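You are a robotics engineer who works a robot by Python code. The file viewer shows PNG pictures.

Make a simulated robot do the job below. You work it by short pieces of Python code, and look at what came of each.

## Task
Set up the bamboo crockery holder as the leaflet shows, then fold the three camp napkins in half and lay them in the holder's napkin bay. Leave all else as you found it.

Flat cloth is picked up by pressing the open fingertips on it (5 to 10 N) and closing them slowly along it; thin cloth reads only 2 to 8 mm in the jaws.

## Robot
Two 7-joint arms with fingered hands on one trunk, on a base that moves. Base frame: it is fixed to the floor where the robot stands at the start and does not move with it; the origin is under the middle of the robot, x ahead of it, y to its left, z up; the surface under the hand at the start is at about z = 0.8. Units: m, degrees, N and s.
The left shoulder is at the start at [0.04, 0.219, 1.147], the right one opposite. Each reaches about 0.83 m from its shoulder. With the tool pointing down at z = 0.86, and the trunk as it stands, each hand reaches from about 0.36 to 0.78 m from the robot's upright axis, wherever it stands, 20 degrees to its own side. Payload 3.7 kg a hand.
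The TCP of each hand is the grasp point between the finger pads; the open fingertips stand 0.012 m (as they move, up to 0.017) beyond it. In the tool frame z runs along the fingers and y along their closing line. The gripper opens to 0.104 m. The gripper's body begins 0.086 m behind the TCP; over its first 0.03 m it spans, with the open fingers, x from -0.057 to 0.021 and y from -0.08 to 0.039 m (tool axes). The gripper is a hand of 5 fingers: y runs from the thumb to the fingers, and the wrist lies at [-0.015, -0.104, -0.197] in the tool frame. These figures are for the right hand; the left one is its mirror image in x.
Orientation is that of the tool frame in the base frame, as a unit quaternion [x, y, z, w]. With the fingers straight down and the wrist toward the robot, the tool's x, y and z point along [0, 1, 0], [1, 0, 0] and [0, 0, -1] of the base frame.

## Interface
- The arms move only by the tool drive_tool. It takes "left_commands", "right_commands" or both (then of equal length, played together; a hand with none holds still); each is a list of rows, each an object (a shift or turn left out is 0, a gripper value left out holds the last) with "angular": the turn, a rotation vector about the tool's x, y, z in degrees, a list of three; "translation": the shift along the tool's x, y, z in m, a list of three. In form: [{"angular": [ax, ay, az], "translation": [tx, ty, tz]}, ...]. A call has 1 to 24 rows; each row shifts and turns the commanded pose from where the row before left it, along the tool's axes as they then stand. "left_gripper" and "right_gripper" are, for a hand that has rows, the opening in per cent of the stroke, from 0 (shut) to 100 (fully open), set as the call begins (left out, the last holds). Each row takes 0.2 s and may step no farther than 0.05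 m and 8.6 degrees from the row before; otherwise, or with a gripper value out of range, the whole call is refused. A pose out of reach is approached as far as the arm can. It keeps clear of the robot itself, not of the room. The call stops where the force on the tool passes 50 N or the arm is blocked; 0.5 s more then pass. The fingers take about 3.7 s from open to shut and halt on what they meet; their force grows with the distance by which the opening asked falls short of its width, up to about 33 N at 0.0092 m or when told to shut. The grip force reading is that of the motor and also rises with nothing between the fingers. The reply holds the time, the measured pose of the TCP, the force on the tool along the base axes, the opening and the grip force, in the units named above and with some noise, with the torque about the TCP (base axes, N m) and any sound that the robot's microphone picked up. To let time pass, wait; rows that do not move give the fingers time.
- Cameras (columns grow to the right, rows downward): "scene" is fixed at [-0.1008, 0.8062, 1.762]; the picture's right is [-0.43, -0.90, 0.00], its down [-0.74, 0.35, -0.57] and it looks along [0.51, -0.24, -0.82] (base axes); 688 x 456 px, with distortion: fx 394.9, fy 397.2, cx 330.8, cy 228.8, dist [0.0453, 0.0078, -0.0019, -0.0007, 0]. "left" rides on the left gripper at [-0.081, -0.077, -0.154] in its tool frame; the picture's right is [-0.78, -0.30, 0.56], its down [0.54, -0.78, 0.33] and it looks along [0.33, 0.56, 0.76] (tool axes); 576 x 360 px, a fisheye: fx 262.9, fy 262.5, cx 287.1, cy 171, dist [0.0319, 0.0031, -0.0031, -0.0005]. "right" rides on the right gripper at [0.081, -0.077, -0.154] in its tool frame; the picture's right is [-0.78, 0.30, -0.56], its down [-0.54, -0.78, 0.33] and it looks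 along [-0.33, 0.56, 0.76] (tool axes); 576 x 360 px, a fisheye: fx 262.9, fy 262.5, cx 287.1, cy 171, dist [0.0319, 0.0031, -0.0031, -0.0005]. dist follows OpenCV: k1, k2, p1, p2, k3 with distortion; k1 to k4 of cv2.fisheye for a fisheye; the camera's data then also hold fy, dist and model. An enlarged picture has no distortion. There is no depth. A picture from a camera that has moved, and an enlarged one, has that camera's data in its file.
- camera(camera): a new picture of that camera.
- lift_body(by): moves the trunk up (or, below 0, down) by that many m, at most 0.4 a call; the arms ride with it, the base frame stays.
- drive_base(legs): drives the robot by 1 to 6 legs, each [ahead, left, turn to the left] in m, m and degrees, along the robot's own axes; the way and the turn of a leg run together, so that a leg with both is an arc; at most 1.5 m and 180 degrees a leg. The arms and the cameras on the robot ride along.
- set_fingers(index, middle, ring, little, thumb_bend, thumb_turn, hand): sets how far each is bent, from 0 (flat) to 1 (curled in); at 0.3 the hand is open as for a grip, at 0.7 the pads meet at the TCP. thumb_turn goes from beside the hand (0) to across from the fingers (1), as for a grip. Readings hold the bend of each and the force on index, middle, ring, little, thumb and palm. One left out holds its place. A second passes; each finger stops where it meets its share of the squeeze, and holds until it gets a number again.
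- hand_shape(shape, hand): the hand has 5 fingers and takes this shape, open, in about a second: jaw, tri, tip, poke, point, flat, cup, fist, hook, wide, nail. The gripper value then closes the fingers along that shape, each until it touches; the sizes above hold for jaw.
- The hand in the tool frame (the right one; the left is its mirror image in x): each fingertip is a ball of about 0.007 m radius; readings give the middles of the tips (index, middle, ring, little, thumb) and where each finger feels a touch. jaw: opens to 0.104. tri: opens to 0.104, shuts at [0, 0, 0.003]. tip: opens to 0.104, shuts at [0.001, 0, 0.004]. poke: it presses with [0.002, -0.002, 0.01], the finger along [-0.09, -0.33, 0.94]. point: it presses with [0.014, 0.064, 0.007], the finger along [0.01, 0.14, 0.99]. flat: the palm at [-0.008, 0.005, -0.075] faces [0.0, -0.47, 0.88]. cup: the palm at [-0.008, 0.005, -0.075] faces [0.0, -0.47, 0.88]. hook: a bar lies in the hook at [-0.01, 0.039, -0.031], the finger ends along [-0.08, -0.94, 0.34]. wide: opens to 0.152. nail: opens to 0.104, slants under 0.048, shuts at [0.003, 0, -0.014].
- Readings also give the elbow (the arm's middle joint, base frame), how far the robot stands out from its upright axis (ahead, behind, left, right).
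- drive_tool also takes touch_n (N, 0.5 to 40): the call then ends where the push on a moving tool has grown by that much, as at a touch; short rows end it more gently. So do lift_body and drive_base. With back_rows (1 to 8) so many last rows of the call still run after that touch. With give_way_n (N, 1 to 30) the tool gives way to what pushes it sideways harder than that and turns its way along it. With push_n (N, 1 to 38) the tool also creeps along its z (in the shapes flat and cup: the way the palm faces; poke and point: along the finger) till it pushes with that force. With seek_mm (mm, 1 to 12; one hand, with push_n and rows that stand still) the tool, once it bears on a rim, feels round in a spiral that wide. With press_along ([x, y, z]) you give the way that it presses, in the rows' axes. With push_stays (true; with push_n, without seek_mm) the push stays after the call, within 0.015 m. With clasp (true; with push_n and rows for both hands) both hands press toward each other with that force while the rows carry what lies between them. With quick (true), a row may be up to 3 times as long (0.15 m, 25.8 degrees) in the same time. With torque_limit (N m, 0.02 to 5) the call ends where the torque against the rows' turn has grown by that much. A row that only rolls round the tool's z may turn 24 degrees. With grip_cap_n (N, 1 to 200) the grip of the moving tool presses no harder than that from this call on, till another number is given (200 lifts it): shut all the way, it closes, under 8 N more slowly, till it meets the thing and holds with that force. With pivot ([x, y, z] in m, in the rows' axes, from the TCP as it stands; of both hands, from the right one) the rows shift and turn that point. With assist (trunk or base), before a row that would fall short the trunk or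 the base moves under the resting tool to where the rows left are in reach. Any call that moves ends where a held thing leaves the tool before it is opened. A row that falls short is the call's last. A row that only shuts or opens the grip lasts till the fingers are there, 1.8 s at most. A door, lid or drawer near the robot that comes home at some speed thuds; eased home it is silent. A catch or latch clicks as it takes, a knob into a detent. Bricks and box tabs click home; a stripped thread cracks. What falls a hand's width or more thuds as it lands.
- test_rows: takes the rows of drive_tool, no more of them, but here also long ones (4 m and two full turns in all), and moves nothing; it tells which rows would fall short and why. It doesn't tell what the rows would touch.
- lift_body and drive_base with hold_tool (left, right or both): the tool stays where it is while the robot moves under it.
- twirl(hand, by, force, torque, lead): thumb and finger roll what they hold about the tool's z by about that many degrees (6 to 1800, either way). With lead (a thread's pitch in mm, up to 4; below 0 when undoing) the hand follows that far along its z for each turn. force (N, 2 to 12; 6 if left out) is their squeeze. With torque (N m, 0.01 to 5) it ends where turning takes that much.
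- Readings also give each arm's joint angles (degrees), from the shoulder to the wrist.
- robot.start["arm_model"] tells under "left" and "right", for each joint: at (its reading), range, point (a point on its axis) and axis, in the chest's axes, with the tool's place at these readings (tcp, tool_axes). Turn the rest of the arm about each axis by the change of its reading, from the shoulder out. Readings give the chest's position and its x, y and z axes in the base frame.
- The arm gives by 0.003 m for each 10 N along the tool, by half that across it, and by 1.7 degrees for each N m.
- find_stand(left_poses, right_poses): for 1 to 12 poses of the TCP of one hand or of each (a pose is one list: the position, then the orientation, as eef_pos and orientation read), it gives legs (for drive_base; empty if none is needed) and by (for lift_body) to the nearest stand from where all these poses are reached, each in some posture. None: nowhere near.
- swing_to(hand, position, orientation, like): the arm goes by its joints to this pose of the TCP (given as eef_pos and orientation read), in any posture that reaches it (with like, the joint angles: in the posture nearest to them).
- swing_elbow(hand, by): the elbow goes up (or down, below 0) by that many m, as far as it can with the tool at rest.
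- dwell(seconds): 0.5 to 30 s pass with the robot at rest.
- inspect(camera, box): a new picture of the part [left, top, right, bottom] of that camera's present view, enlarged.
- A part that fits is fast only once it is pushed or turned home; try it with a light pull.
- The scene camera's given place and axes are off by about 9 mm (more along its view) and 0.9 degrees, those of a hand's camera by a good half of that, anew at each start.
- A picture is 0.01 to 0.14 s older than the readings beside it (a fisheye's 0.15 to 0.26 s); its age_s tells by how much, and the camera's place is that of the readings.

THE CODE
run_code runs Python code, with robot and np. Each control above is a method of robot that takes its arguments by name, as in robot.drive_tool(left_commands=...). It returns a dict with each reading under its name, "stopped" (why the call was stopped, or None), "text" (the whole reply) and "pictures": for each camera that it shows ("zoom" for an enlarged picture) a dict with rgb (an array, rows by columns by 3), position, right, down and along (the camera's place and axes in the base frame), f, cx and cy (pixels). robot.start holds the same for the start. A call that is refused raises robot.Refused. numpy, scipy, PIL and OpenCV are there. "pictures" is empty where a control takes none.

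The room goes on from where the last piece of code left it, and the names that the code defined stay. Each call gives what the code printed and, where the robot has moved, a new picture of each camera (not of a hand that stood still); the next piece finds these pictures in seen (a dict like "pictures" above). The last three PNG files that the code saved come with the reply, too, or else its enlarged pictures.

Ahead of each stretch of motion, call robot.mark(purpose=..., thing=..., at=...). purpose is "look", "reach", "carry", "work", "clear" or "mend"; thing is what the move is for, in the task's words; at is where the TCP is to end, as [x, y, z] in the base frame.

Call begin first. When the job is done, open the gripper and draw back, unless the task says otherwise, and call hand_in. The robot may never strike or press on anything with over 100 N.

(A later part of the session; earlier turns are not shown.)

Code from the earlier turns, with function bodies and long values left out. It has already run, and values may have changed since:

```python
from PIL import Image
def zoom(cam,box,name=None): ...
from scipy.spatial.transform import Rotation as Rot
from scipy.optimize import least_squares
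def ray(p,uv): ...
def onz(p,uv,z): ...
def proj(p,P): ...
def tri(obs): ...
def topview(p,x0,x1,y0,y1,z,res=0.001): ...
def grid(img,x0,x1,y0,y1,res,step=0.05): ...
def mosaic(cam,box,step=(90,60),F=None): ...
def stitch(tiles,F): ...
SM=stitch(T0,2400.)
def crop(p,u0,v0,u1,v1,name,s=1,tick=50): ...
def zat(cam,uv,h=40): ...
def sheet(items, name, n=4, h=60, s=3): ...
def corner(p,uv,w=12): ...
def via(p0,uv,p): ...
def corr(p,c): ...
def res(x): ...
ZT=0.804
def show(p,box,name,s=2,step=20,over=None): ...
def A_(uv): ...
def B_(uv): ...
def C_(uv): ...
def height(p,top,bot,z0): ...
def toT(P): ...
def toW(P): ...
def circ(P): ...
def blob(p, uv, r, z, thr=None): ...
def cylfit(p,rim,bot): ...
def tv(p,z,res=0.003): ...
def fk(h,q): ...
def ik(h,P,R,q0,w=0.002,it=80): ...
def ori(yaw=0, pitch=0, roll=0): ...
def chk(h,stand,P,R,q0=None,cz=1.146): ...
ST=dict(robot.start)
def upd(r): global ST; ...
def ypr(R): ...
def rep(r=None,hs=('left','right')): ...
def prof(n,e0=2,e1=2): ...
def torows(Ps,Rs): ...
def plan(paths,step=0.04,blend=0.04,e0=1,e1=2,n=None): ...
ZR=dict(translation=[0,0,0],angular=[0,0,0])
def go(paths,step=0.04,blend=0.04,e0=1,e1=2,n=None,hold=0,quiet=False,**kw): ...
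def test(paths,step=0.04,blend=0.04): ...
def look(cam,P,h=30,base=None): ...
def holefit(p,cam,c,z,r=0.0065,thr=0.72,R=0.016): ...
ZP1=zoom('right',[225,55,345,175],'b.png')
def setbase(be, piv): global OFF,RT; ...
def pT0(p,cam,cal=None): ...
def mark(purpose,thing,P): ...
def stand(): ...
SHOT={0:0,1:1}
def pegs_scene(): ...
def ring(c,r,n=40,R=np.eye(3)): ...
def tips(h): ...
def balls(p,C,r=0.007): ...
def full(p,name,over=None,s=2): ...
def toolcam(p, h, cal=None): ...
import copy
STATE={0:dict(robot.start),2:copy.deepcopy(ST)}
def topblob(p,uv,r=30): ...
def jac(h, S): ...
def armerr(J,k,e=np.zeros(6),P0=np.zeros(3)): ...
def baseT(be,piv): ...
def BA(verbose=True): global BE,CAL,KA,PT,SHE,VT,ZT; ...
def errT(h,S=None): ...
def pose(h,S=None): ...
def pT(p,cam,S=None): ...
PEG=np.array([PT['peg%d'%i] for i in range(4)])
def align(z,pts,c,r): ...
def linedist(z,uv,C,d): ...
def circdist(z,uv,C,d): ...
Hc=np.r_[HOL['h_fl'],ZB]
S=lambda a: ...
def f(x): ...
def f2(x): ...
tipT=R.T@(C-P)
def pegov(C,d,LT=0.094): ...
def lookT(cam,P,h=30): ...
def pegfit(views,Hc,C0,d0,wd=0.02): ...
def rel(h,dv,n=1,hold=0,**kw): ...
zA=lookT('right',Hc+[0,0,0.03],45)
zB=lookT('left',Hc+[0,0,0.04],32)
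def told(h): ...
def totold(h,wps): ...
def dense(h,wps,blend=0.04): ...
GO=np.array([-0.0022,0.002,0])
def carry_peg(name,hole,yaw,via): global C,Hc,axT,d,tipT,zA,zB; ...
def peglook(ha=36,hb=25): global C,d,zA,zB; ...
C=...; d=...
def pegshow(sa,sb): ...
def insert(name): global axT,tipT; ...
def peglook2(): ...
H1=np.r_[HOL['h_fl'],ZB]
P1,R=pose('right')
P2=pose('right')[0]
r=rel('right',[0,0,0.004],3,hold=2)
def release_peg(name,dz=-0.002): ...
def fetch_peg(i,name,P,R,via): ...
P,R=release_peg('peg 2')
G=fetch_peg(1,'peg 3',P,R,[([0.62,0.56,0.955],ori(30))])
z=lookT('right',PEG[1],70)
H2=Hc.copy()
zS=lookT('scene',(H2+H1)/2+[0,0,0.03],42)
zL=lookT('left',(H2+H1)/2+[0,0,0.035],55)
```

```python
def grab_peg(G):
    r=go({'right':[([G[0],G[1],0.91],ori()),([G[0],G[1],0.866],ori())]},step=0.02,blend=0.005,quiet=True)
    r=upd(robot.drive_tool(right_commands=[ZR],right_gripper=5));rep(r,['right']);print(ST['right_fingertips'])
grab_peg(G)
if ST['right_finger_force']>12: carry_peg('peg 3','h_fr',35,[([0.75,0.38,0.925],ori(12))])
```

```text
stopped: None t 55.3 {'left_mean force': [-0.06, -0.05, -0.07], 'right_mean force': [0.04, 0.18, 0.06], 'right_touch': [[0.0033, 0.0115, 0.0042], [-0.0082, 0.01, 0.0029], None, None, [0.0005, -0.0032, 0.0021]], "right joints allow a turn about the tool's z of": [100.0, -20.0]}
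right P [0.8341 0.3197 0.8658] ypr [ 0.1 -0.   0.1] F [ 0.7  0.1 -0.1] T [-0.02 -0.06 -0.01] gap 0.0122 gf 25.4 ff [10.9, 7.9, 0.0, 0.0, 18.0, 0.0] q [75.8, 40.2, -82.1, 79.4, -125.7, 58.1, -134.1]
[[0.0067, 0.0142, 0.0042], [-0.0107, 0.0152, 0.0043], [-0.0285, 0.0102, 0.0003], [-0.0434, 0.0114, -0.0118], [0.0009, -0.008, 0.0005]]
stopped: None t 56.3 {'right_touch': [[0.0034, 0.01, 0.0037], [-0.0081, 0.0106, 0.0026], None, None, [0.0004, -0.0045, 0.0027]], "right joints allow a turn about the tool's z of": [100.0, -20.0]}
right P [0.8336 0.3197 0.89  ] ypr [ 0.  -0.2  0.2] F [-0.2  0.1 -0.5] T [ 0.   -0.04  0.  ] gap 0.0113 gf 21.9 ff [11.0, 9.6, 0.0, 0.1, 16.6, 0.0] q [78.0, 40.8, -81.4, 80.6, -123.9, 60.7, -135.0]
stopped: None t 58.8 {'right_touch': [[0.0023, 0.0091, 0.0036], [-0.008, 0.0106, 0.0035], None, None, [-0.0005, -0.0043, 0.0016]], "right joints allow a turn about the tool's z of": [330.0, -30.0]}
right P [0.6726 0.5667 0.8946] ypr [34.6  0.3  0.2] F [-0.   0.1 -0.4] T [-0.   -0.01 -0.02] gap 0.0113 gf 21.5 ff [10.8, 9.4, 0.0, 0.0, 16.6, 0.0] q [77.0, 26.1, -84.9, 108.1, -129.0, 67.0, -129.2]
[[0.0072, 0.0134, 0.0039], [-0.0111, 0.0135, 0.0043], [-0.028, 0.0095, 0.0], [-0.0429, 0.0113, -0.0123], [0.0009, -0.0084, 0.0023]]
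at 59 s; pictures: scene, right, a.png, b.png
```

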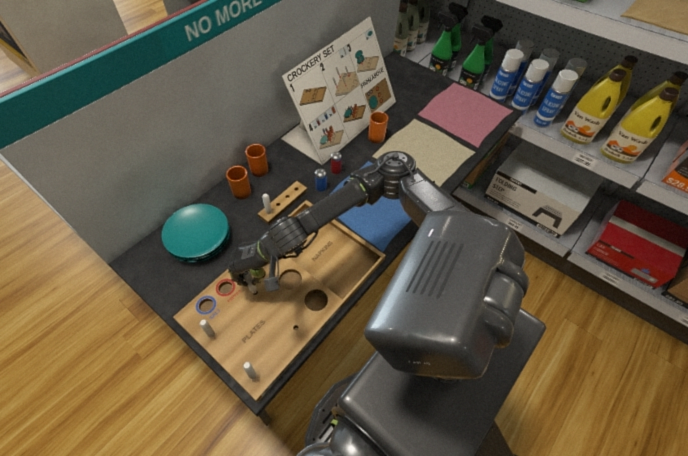

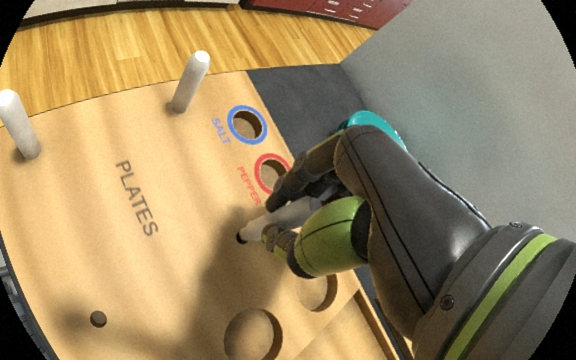

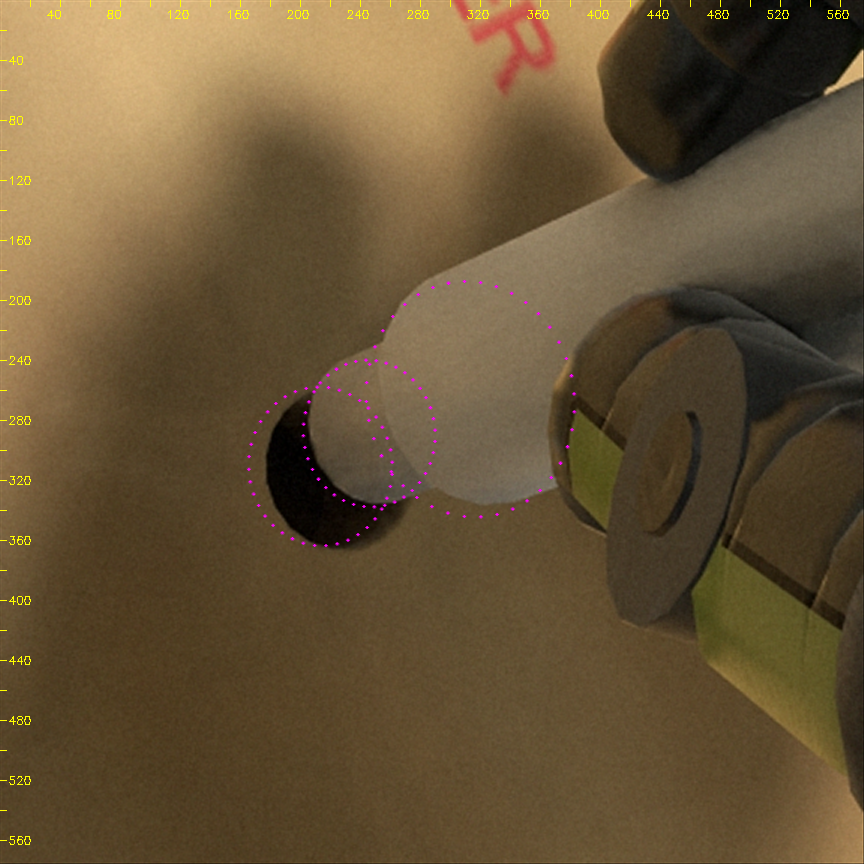

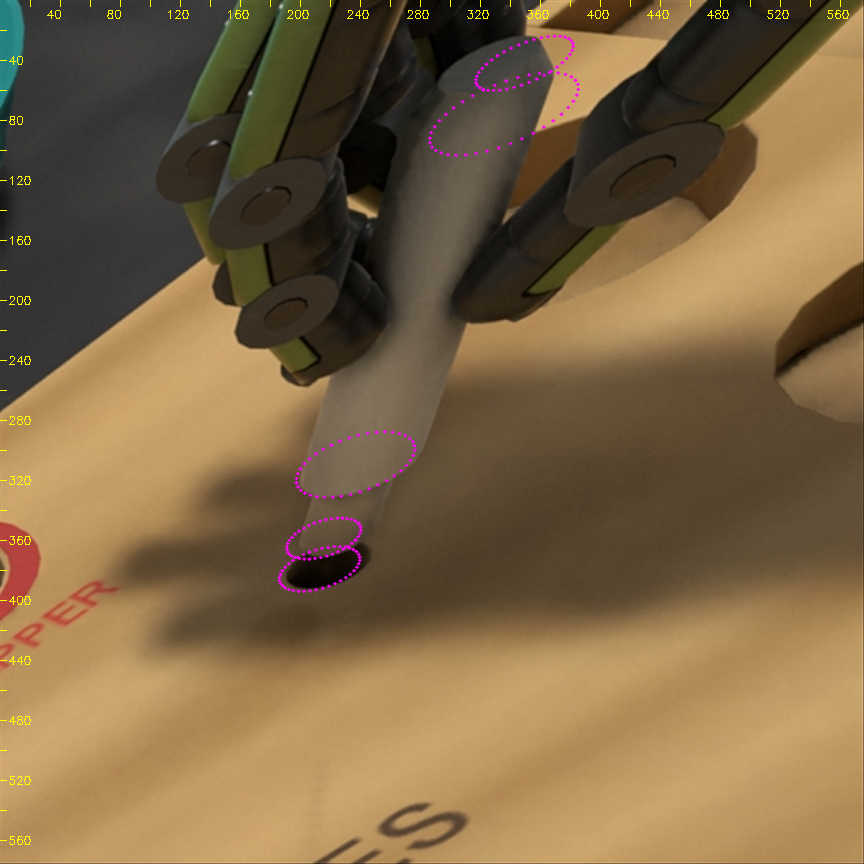

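```python
def pegfit(views,Hc,C0,d0,wd=0.002,wz=0.6):
    V=[];sh=[]
    for z,pk in views:
        q,dd,cc=align(z,S(pk['hole']),Hc,0.0064);V.append((q,pk));sh.append(dd);print('cam shift',dd)
    def f(x):
        C=x[:3];d=np.array([x[3],x[4],1]);d/=np.linalg.norm(d);r=[(x[3:5]-d0[:2]/d0[2])*wd,[(x[2]-C0[2]-0.001)*wz]]
        for q,pk in V:
            if 'body' in pk: r.append(linedist(q,S(pk['body']),C,d)-0.0089)
            if 'ten' in pk: r.append(linedist(q,S(pk['ten']),C,d)-0.0059)
            if 'end' in pk: r.append(circdist(q,S(pk['end']),C,d)-0.0059)
            if 'sh' in pk: r.append(circdist(q,S(pk['sh']),C+0.018*d,d)-0.0089)
        return np.concatenate(r)
    s=least_squares(f,np.r_[C0,d0[:2]/d0[2]],x_scale=0.001)
    print('tip-hole',s.x[:3]-Hc,'tilt',np.degrees(s.x[3:5]),'res',np.abs(s.fun).max(),s.fun.std());d=np.r_[s.x[3:5],1];return s.x[:3],d/np.linalg.norm(d),sh
C,d,sh=pegfit([(zA,dict(hole=[(266,470),(280,422),(305,395),(290,525),(340,550),(385,533),(408,503)],body=[(430,278),(540,226),(640,180),(780,116),(860,78),(520,501),(556,488)],ten=[(350,357),(378,344),(400,499),(426,488)],end=[(309,425),(320,385),(325,472),(362,499)],sh=[(385,335),(402,300),(455,496)])),
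(zB,dict(hole=[(286,578),(300,588),(330,585),(360,570),(369,553)],body=[(331,378),(313,430),(300,475),(405,165),(424,452),(445,390),(464,335),(520,175),(547,90)],ten=[(312,505),(302,540),(392,485),(374,530)],end=[(315,556),(345,549)]))],Hc,C,d)
def pegov(C,d,LT=0.096):
    Rd=Rot.align_vectors([d],[[0,0,1]])[0].as_matrix()
    return [ring(C,0.0059,R=Rd),ring(C+0.018*d,0.0089,R=Rd),ring(C+LT*d,0.0058,R=Rd),ring(C+(LT-0.008)*d,0.0089,R=Rd)]
pegshow(*sh)
z=lookT('scene',Hc+[0,0,0.02],20);full(z,'b.png',pegov(C,d)[:2]+[ring(Hc,0.0064)],s=1.5)
z=lookT('right',H2+[0,0,0.02],35);full(z,'c.png',s=1.2);
```

```text
cam shift [-0.0013  0.0011]
cam shift [0.0008 0.0011]
tip-hole [-0.0009  0.0023  0.0103] tilt [3.7542 0.3658] res 0.001166520706211452 0.00033986743639177937
at 59 s; pictures: a.png, b.png, c.png
```

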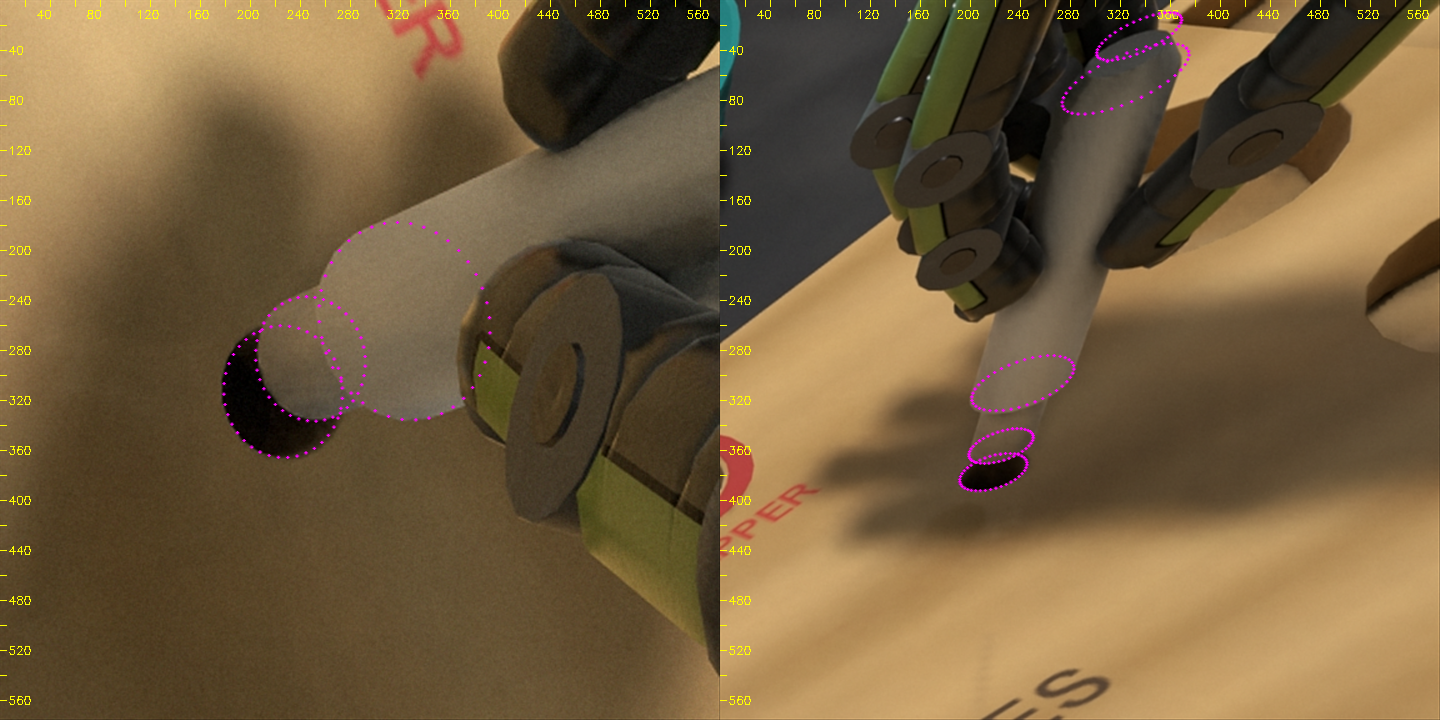

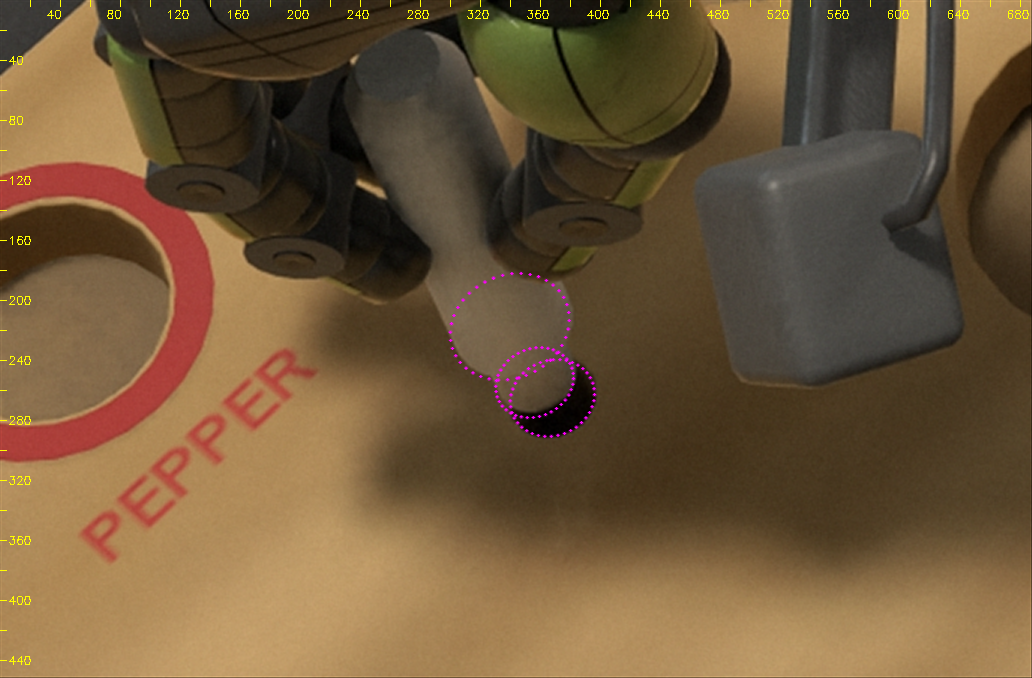

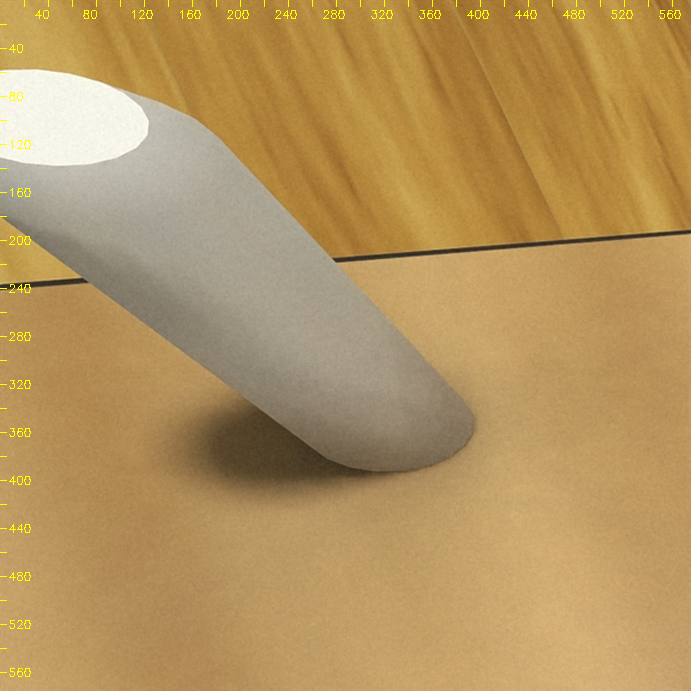

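```python
r=insert('peg 3')
P,R=pose('right');dep=(P+R@tipT-Hc)[2]
if dep<-0.012:
    r=upd(robot.drive_tool(right_commands=[ZR]*4,push_n=15));rep(r,['right']);print((pose('right')[0]+R@tipT-Hc))
z=lookT('scene',Hc+[0,0,0.02],20);full(z,'b.png',pegov(Hc-[0,0,0.018],np.array([0,0,1.])),s=1.2);
```

```text
stopped: stopped in row 7 (right hand): the force on the tool changed by as much as was asked; the commanded pose now lies on the row's line, as far along as the tool got t 61.8 {'right_touch': [[0.0042, 0.0091, 0.0028], [-0.0082, 0.0105, 0.0035], None, None, [-0.0001, -0.0033, 0.0026]], "right joints allow a turn about the tool's z of": [320.0, -30.0], 'stopped in row 7 (right hand)': "the force on the tool changed by as much as was asked; the commanded pose now lies on the row's line, as far along as the tool got"}
right P [0.6702 0.5646 0.8682] ypr [35.1  3.8 -1.7] F [-0.4  0.1  0.7] T [0. 0. 0.] gap 0.0115 gf 21.1 ff [9.1, 8.8, 0.0, 0.0, 16.4, 0.0] q [73.4, 27.3, -87.5, 110.4, -138.5, 64.3, -126.2]
tip rel hole [ 0.0007  0.0007 -0.0159] [[0.0077, 0.0122, 0.0025], [-0.011, 0.0135, 0.0029], [-0.028, 0.0095, 0.0], [-0.0429, 0.0113, -0.0123], [0.0009, -0.0084, 0.0023]]
stopped: None t 62.8 {'left_mean force': [-0.05, -0.02, 0.05], 'right_mean force': [-0.89, -0.42, 9.93], 'right_touch': [[0.0046, 0.0089, 0.0023], [-0.0076, 0.0117, 0.0027], None, None, [0.0009, -0.004, 0.0021]], "right joints allow a turn about the tool's z of": [320.0, -30.0]}
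right P [0.6701 0.5654 0.8668] ypr [35.1  4.5 -1.6] F [-1.  -0.7 14.7] T [-0.01 -0.    0.  ] gap 0.0115 gf 22.8 ff [10.8, 10.8, 0.0, 0.0, 21.6, 0.1] q [73.0, 27.4, -87.6, 110.3, -139.4, 63.8, -126.0]
[ 0.0007  0.0015 -0.0173]
at 63 s; pictures: scene, right, b.png
```

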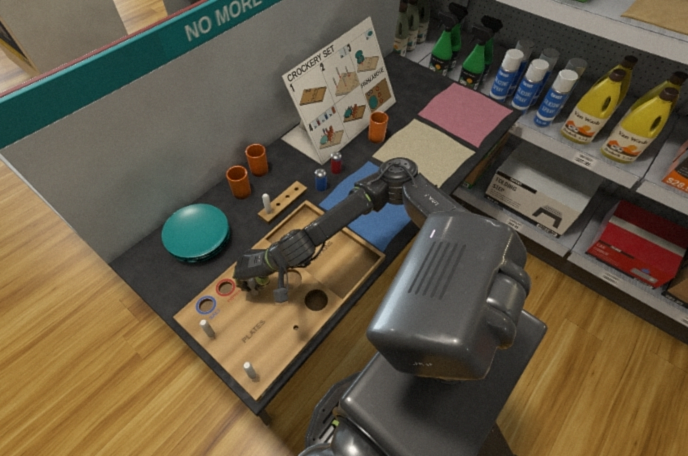

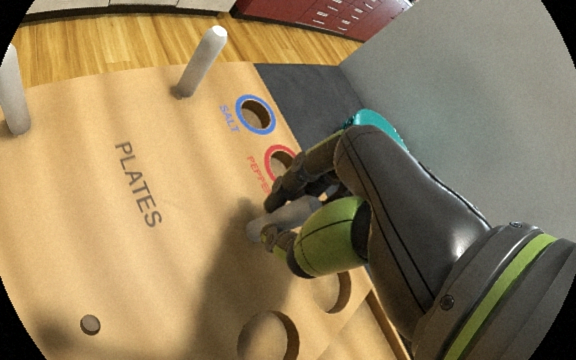

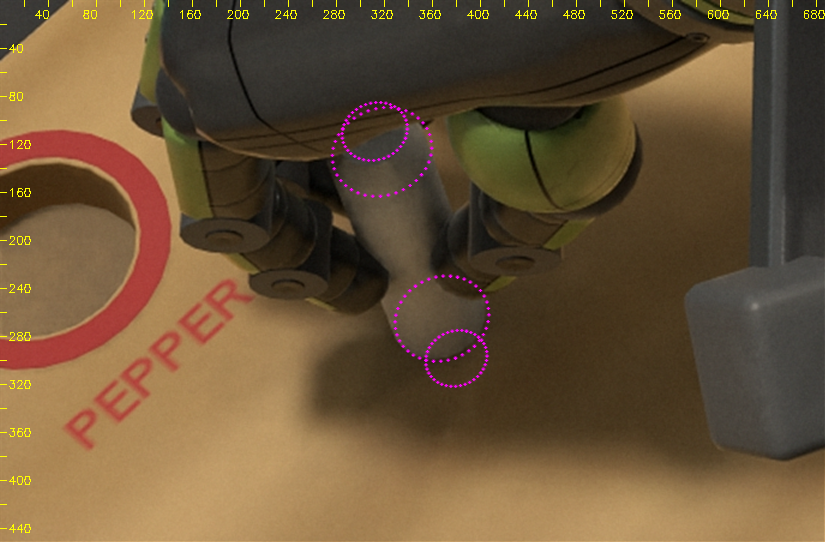

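```python
H3=Hc.copy()
P,R=release_peg('peg 3',0.007)
G=PEG[0]+[0.0012,0,0]-ori()@GO;mark('reach','peg 4',[G[0],G[1],0.866])
r=go({'right':[(P+[0,0,0.075],R),([G[0]-0.012,G[1]+0.014,0.95],ori()),([G[0],G[1],0.915],ori()),([G[0],G[1],0.866],ori())]},blend=[0.025,0.025,0.008],step=0.035,e1=3)
r=upd(robot.drive_tool(right_commands=[ZR],right_gripper=5));rep(r,['right']);print(ST['right_fingertips'])
test({'right':[([0.74,0.39,0.925],ori(12)),([0.53,0.566,0.9],ori(45)),([0.53,0.566,0.86],ori(45))]})
```

```text
stopped: None t 67.3 {"right joints allow a turn about the tool's z of": [90.0, -20.0]}
right P [0.8348 0.3596 0.866 ] ypr [-0.2 -0.3  0.1] F [-0.2  0.3 -0.2] T [-0.03 -0.03 -0.02] gap 0.0437 gf 0.0 ff [0.0, 0.1, 0.1, 0.1, 0.0, 0.1] q [76.1, 35.6, -82.5, 79.4, -128.2, 60.9, -129.5]
stopped: None t 68.8 {'left_mean force': [0.04, -0.17, 0.05], 'right_mean force': [-0.09, 0.37, -0.17], 'right_touch': [[0.0026, 0.0097, 0.004], [-0.0079, 0.0086, 0.0028], None, None, [-0.001, -0.0058, 0.0017]], "right joints allow a turn about the tool's z of": [90.0, -20.0]}
right P [0.835  0.3596 0.8662] ypr [-0.2 -0.3  0.1] F [ 0.4  0.4 -0.2] T [-0.03 -0.05 -0.02] gap 0.0091 gf 13.5 ff [9.1, 6.9, 0.1, 0.1, 14.2, 0.0] q [76.1, 35.6, -82.5, 79.4, -128.3, 60.9, -129.5]
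[[0.0066, 0.0128, 0.0046], [-0.011, 0.0113, 0.0038], [-0.0287, 0.0067, -0.0003], [-0.0424, 0.0084, -0.013], [0.0005, -0.0096, 0.0017]]
13 every row is in reach
right fingertips at the last pose, as now bent (base frame): [[0.235, 0.752, 0.857], [0.251, 0.745, 0.857], [0.265, 0.735, 0.861], [0.278, 0.731, 0.874], [0.232, 0.729, 0.859]]
at 69 s; pictures: scene, right
```

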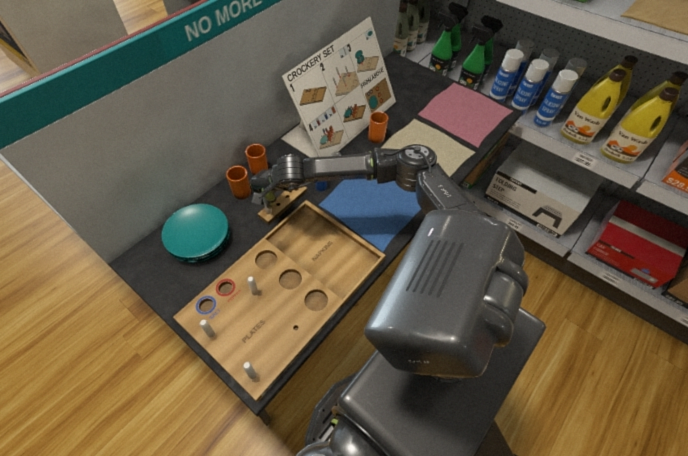

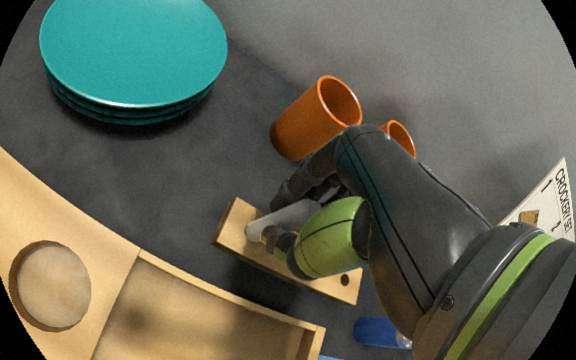

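```python
STATE[4]=copy.deepcopy(ST);SHOT[4]=1
ZPL=zoom('right',[30,0,240,135]);ZPE=zoom('right',[100,70,180,135]);ZCU=zoom('right',[255,60,385,175])
carry_peg('peg 4','h_nr',45,[([0.72,0.40,0.925],ori(14))])
z=lookT('scene',Hc+[0,0,0.02],20);full(z,'c.png',pegov(C,d)[:2]+[ring(Hc,0.0064)],s=1.5);zS=z
```

```text
stopped: None t 69.9 {'right_touch': [[0.0036, 0.0093, 0.0034], [-0.0077, 0.008, 0.0041], None, None, [-0.0004, -0.0068, 0.0031]], "right joints allow a turn about the tool's z of": [90.0, -20.0]}
right P [0.8343 0.3595 0.8899] ypr [-0.2 -0.2 -0. ] F [-0.   0.2 -0.5] T [-0.02 -0.04 -0.02] gap 0.0094 gf 10.4 ff [5.7, 4.2, 0.0, 0.1, 8.6, 0.1] q [78.3, 36.1, -81.8, 80.6, -126.4, 63.4, -130.3]
stopped: None t 72.7 {'right_touch': [[0.0041, 0.0086, 0.0038], [-0.0078, 0.0081, 0.0034], None, None, [-0.0012, -0.007, 0.0033]], "right joints allow a turn about the tool's z of": [310.0, -40.0]}
right P [0.5263 0.5658 0.8943] ypr [45.   0.  -0.1] F [ 0.   0.3 -0.3] T [-0.03 -0.01  0.  ] gap 0.0094 gf 10.5 ff [5.2, 4.4, 0.1, 0.0, 8.4, 0.0] q [74.0, 29.1, -87.8, 135.2, -136.0, 76.8, -118.8]
[[0.0071, 0.0121, 0.0032], [-0.0105, 0.0121, 0.0032], [-0.0287, 0.0067, -0.0003], [-0.0424, 0.0084, -0.013], [0.0011, -0.0119, 0.0031]]
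at 73 s; pictures: scene, right, a.png, b.png, c.png
```

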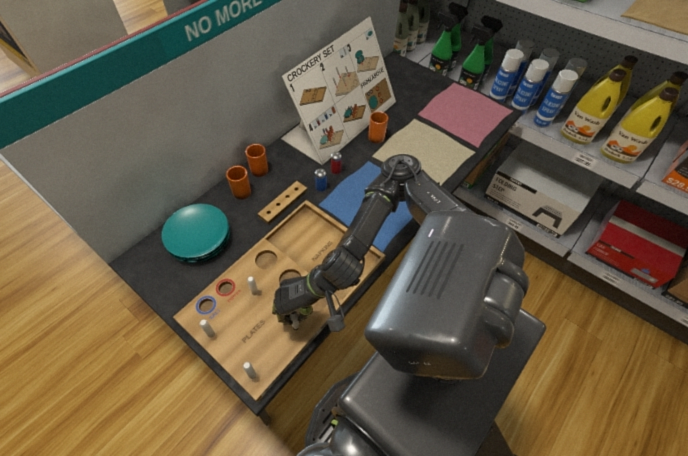

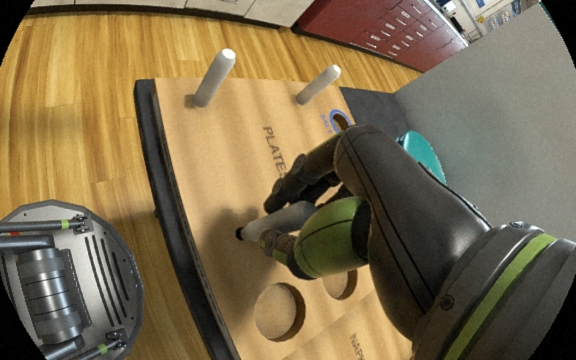

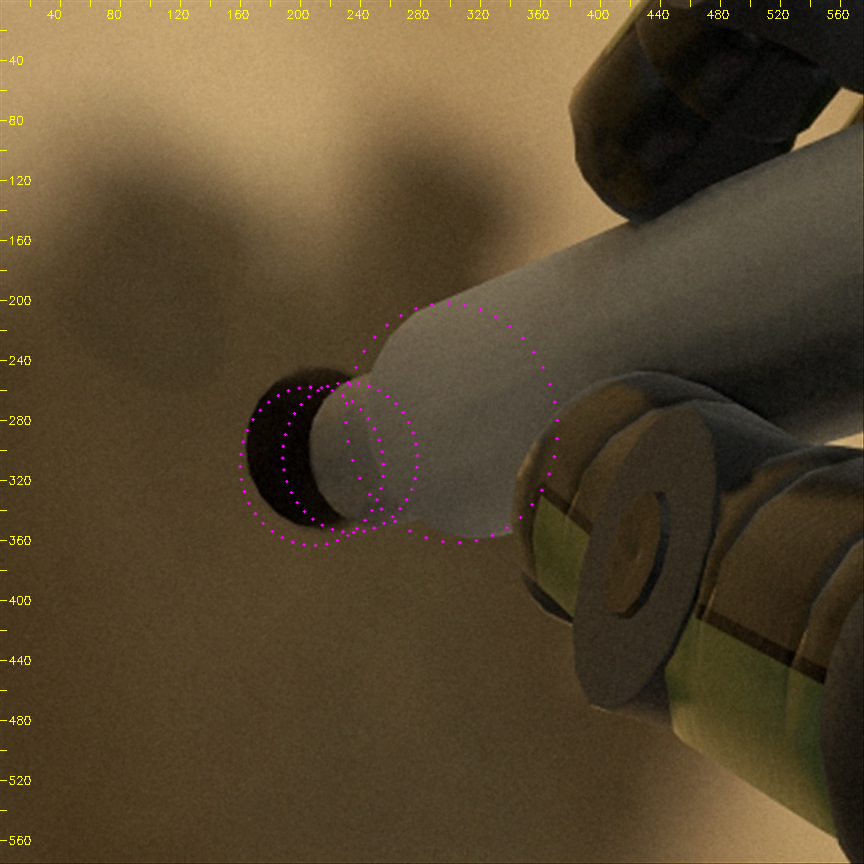

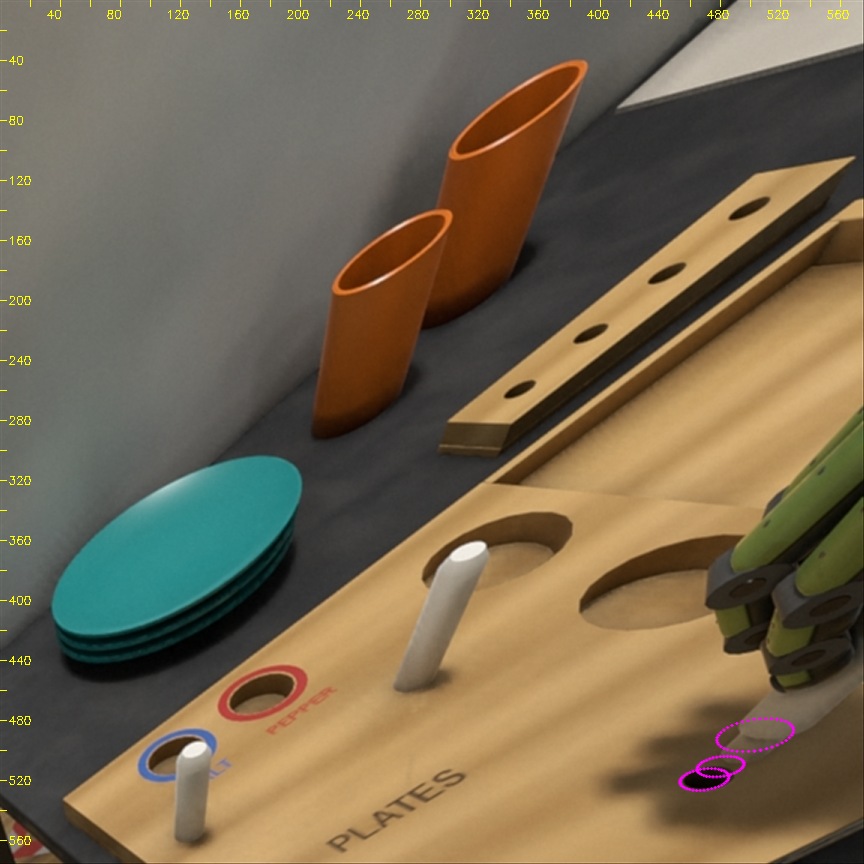

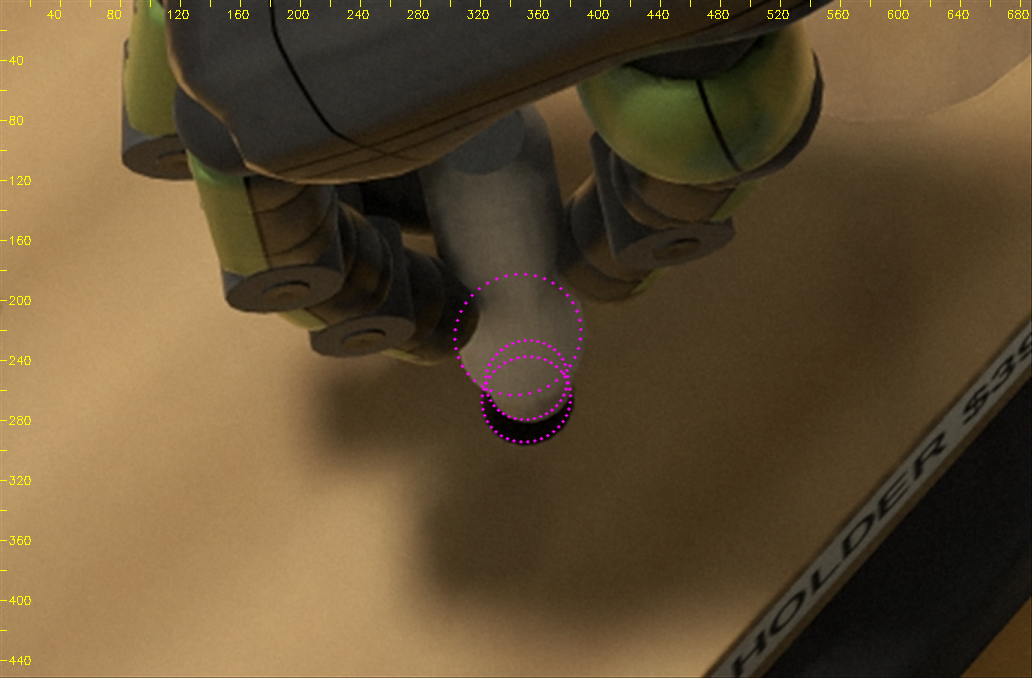

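```python
C,d,sh=pegfit([(zA,dict(hole=[(245,450),(262,395),(315,367),(350,371),(265,500),(305,526),(345,527)],body=[(425,308),(520,268),(625,224),(730,178),(850,127),(490,538),(510,533),(830,444),(860,434)],ten=[(350,380),(370,373),(385,524),(412,517)],end=[(309,445),(322,402),(325,492),(355,520)],sh=[(378,357),(397,327),(440,531)])),
(zS,dict(hole=[(483,405),(500,435),(527,445),(558,432),(573,400)],body=[(423,180),(437,245),(553,170),(584,325)],end=[(495,405),(527,422),(560,408)],sh=[(462,350),(480,383),(580,360)]))],Hc,C,d)
zB=zS;ov=pegov(C,d)+[ring(Hc,0.0064)];ims=[]
for z,s_ in [(zA,sh[0]),(zS,sh[1])]:
    q=dict(z);q['position']=z['position']+np.r_[s_,0];ims.append(full(q,None,ov,s=1.2)[:540])
Image.fromarray(np.hstack(ims)).save('a.png')
```

```text
cam shift [-0.0011 -0.0012]
cam shift [ 0.0006 -0.0001]
tip-hole [-0.0001 -0.0014  0.008 ] tilt [ 0.6603 -0.0878] res 0.0011710887483866025 0.00047623448517451484
at 73 s; pictures: a.png
```

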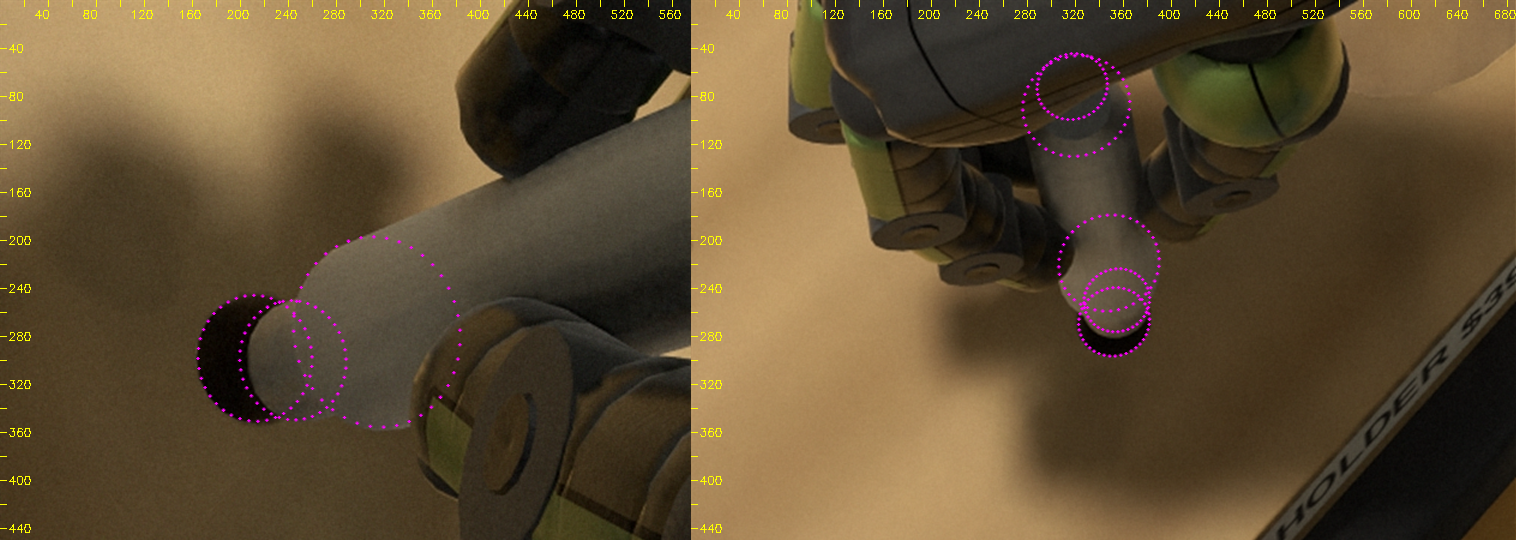

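```python
r=insert('peg 4')
P,R=pose('right');dep=(P+R@tipT-Hc)[2]
if dep<-0.012:
    r=upd(robot.drive_tool(right_commands=[ZR]*4,push_n=15));rep(r,['right']);print((pose('right')[0]+R@tipT-Hc))
z=lookT('scene',Hc+[0,0,0.02],20);full(z,'b.png',pegov(Hc-[0,0,0.018],np.array([0,0,1.])),s=1.2)
z=pT(ZPL,'right',STATE[4]);full(z,'a.png',s=2)
z=pT(ZPE,'right',STATE[4]);z['rgb']=np.clip(z['rgb']*2.2,0,255).astype(np.uint8);full(z,'c.png',s=2);
```

```text
stopped: stopped in row 7 (right hand): the force on the tool changed by as much as was asked; the commanded pose now lies on the row's line, as far along as the tool got t 75.5 {'right_touch': [[0.0027, 0.0086, 0.0039], [-0.0081, 0.0071, 0.0046], None, None, [0.0002, -0.0072, 0.0037]], "right joints allow a turn about the tool's z of": [310.0, -40.0], 'stopped in row 7 (right hand)': "the force on the tool changed by as much as was asked; the commanded pose now lies on the row's line, as far along as the tool got"}
right P [0.5264 0.5672 0.8684] ypr [44.9  0.5 -0.6] F [0.1 0.3 0.2] T [-0.05 -0.02 -0.01] gap 0.0096 gf 16.3 ff [10.1, 7.1, 0.0, 0.0, 12.7, 0.1] q [70.8, 28.9, -91.0, 133.9, -142.0, 75.2, -118.5]
tip rel hole [ 0.0007 -0.     -0.0178] [[0.0063, 0.0115, 0.0046], [-0.0113, 0.0111, 0.0026], [-0.0287, 0.0067, -0.0003], [-0.0424, 0.0084, -0.013], [0.0011, -0.0119, 0.0031]]
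stopped: None t 76.8 {'left_mean force': [0.32, -0.11, 0.23], 'right_mean force': [0.14, -0.11, 11.99], 'right_touch': [[0.0028, 0.0077, 0.0027], [-0.0076, 0.0085, 0.0044], None, None, [-0.0002, -0.0064, 0.0023]], "right joints allow a turn about the tool's z of": [310.0, -40.0]}
right P [0.5266 0.5684 0.8659] ypr [45.   1.2 -0.7] F [ 0.3 -0.7 14.8] T [-0.04 -0.04 -0.01] gap 0.0108 gf 19.7 ff [11.6, 11.9, 0.1, 0.0, 20.8, 0.0] q [70.2, 28.9, -91.4, 133.8, -143.4, 74.7, -118.4]
[ 0.001   0.0012 -0.0203]
at 77 s; pictures: scene, right, b.png, a.png, c.png
```

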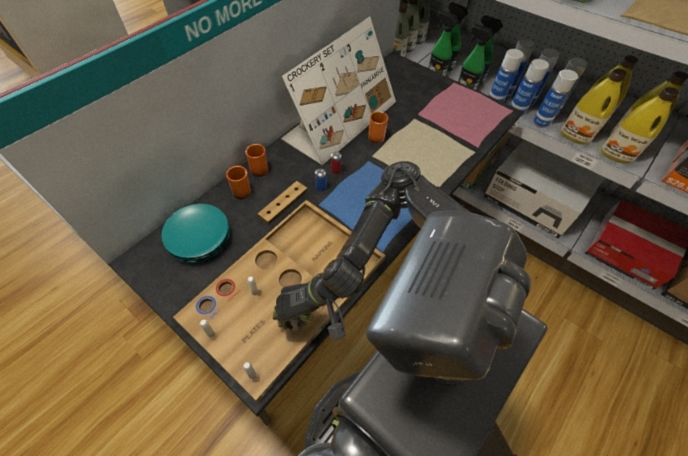

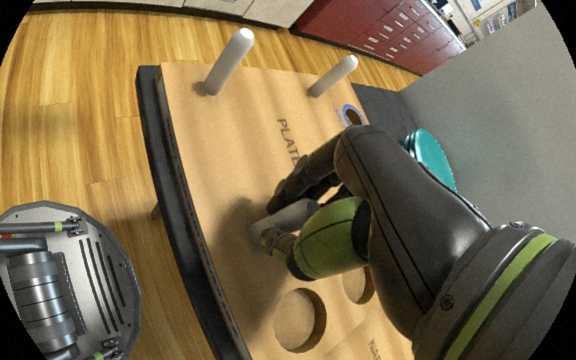

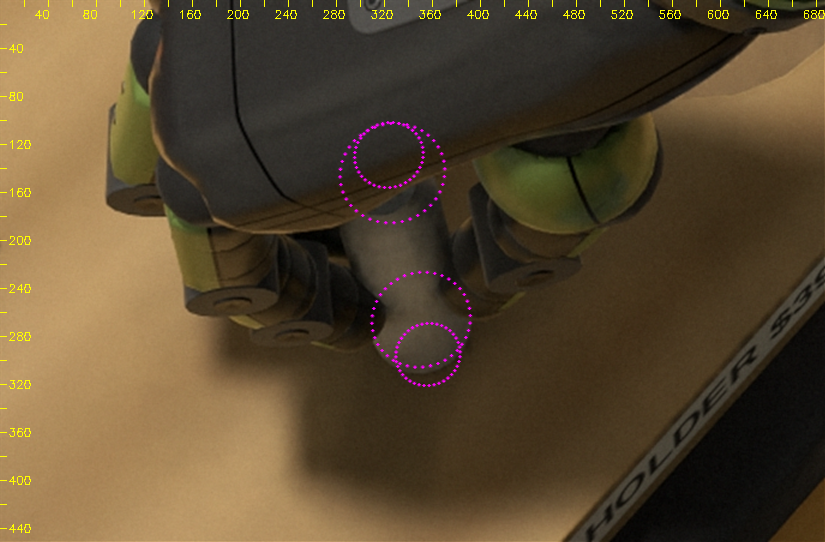

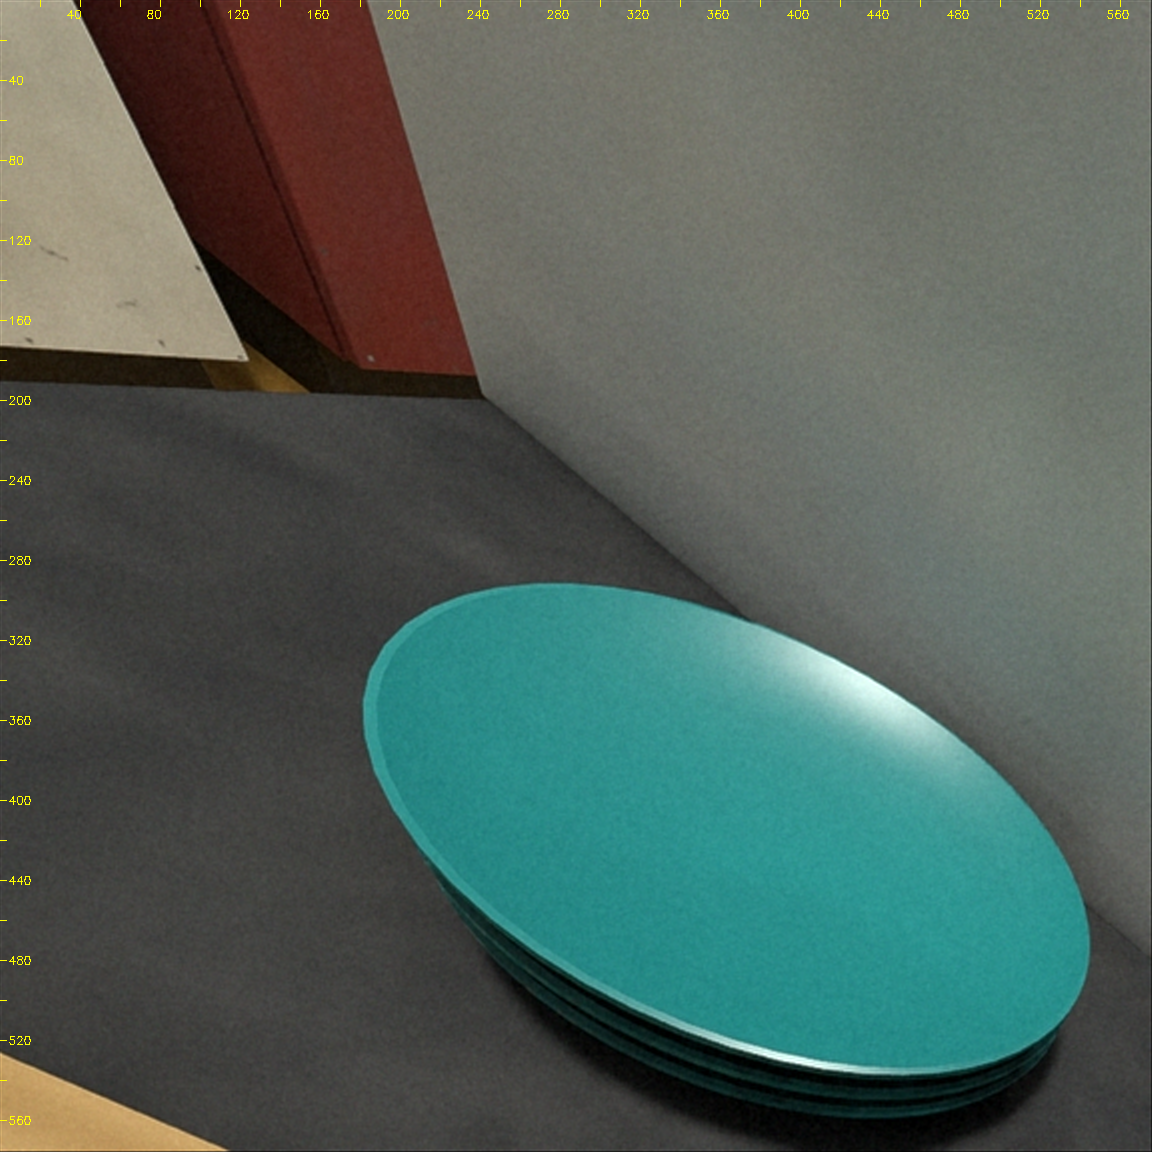

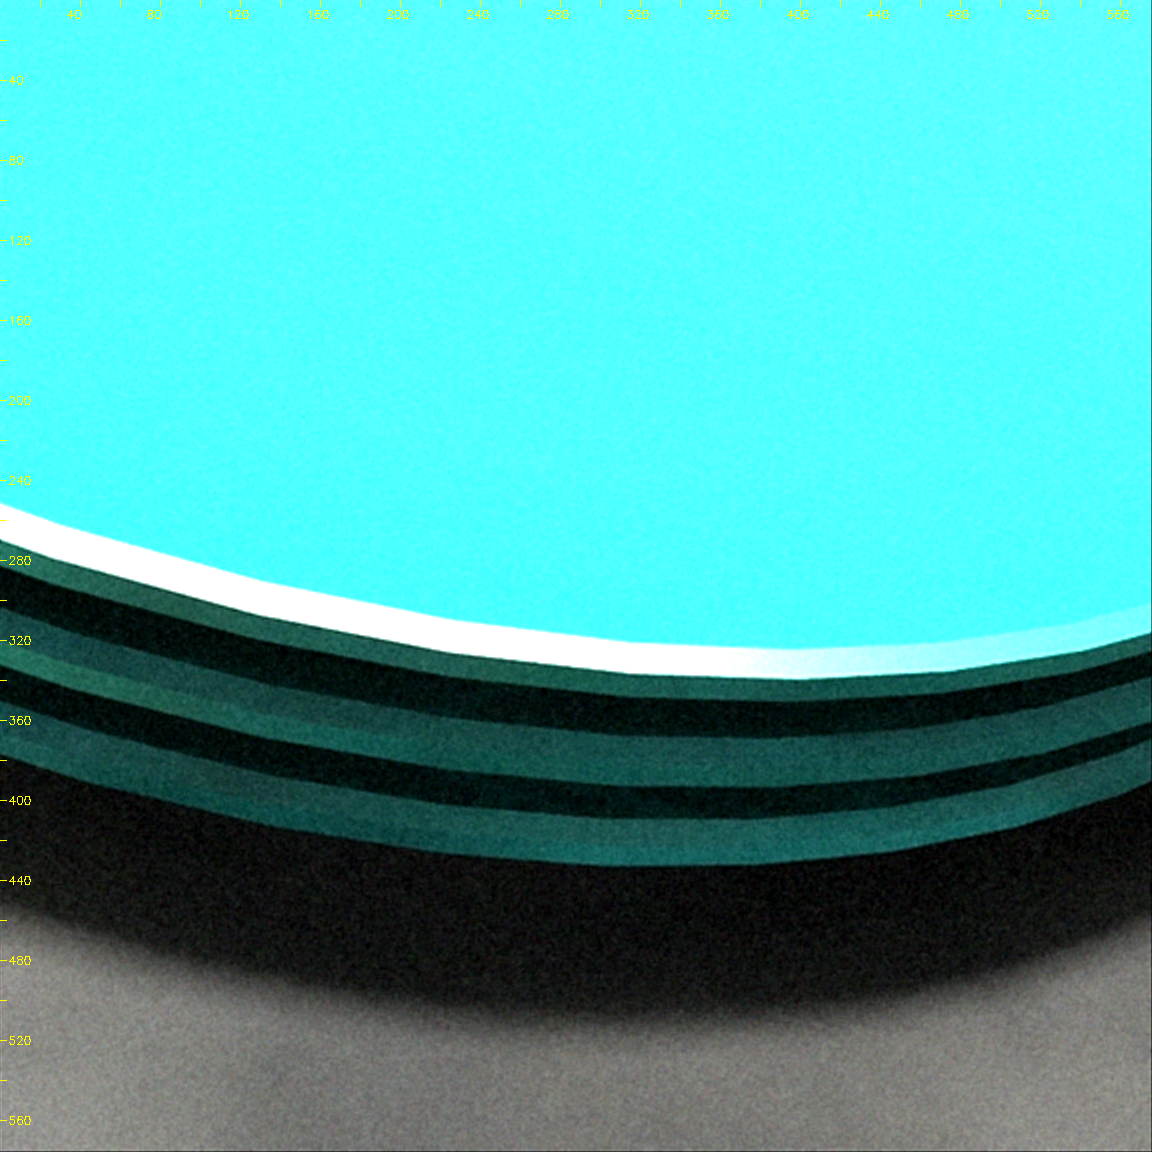

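```python
SMT=pT(SM,'scene');zE=pT(ZPE,'right',STATE[4]);zP=pT(ZPL,'right',STATE[4])
h2=lambda a:np.array(a)/2
def rr(z,uv,c,h): P=onz(z,uv,h);return np.hypot(P[:,0]-c[0],P[:,1]-c[1])
def f(x):
    c=x[:2];r,h1,hb1,hb2,hb3=x[2:7];c3=c+x[7:9];sh=np.r_[x[9:11],0]
    e=dict(zE);e['position']=zE['position']+sh;p=dict(zP);p['position']=zP['position']+sh
    return np.r_[rr(e,h2([(0,541),(250,612),(440,652),(630,674),(810,679),(950,671),(1090,649)]),c,h1)-r,
    rr(e,h2([(0,566),(250,637),(440,675),(630,696),(800,701),(950,692),(1090,670)]),c,hb1)-r,
    rr(e,h2([(0,664),(260,735),(450,770),(630,786),(780,787),(920,775),(1040,752)]),(c+c3)/2,hb2)-r,
    rr(e,h2([(0,755),(260,824),(450,854),(600,865),(750,863),(890,852),(1010,826)]),c3,hb3)-r,
    rr(p,h2([(363,715),(385,640),(470,594),(560,583),(1090,940),(1060,1022),(750,622),(900,698),(1020,805)]),c,h1)-r,
    rr(SMT,B_([(63,620),(150,365),(400,158),(770,60),(1100,158),(1253,440),(1160,730),(900,945),(580,1026),(300,975),(140,845)]),c,h1)-r,
    rr(SMT,B_([(590,1116),(800,1085),(1000,990),(1200,810),(1288,560),(350,1068),(200,945)]),c3,hb3)-r,x[7:9]*0.3,x[9:11]*0.4]
s=least_squares(f,[0.935,0.545,0.09,0.836,0.833,0.821,0.809,0,0,0,0],x_scale=0.001);print(s.x,np.abs(s.fun).max());print(s.x[3:7]-ZT)
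PLC=s.x[:2].copy();PLR=s.x[2]
ov=[ring([*PLC,h],PLR,120) for h in s.x[3:7]]
show(SMT,[410,880,880,1290],'a.png',s=2,over=ov[:1]+ov[3:])
q=pT(ZP1,'right',STATE[1]) if False else None
z=lookT('right',[*PLC,0.82],40);full(z,'b.png',ov[:1]+ov[3:],s=1.5);
```

```text
[ 0.9326  0.5453  0.0903  0.8472  0.8448  0.8319  0.8188  0.0017 -0.0003  0.0004 -0.0018] 0.003053123002190225
[0.0464 0.044  0.031  0.0179]
at 77 s; pictures: a.png, b.png
```

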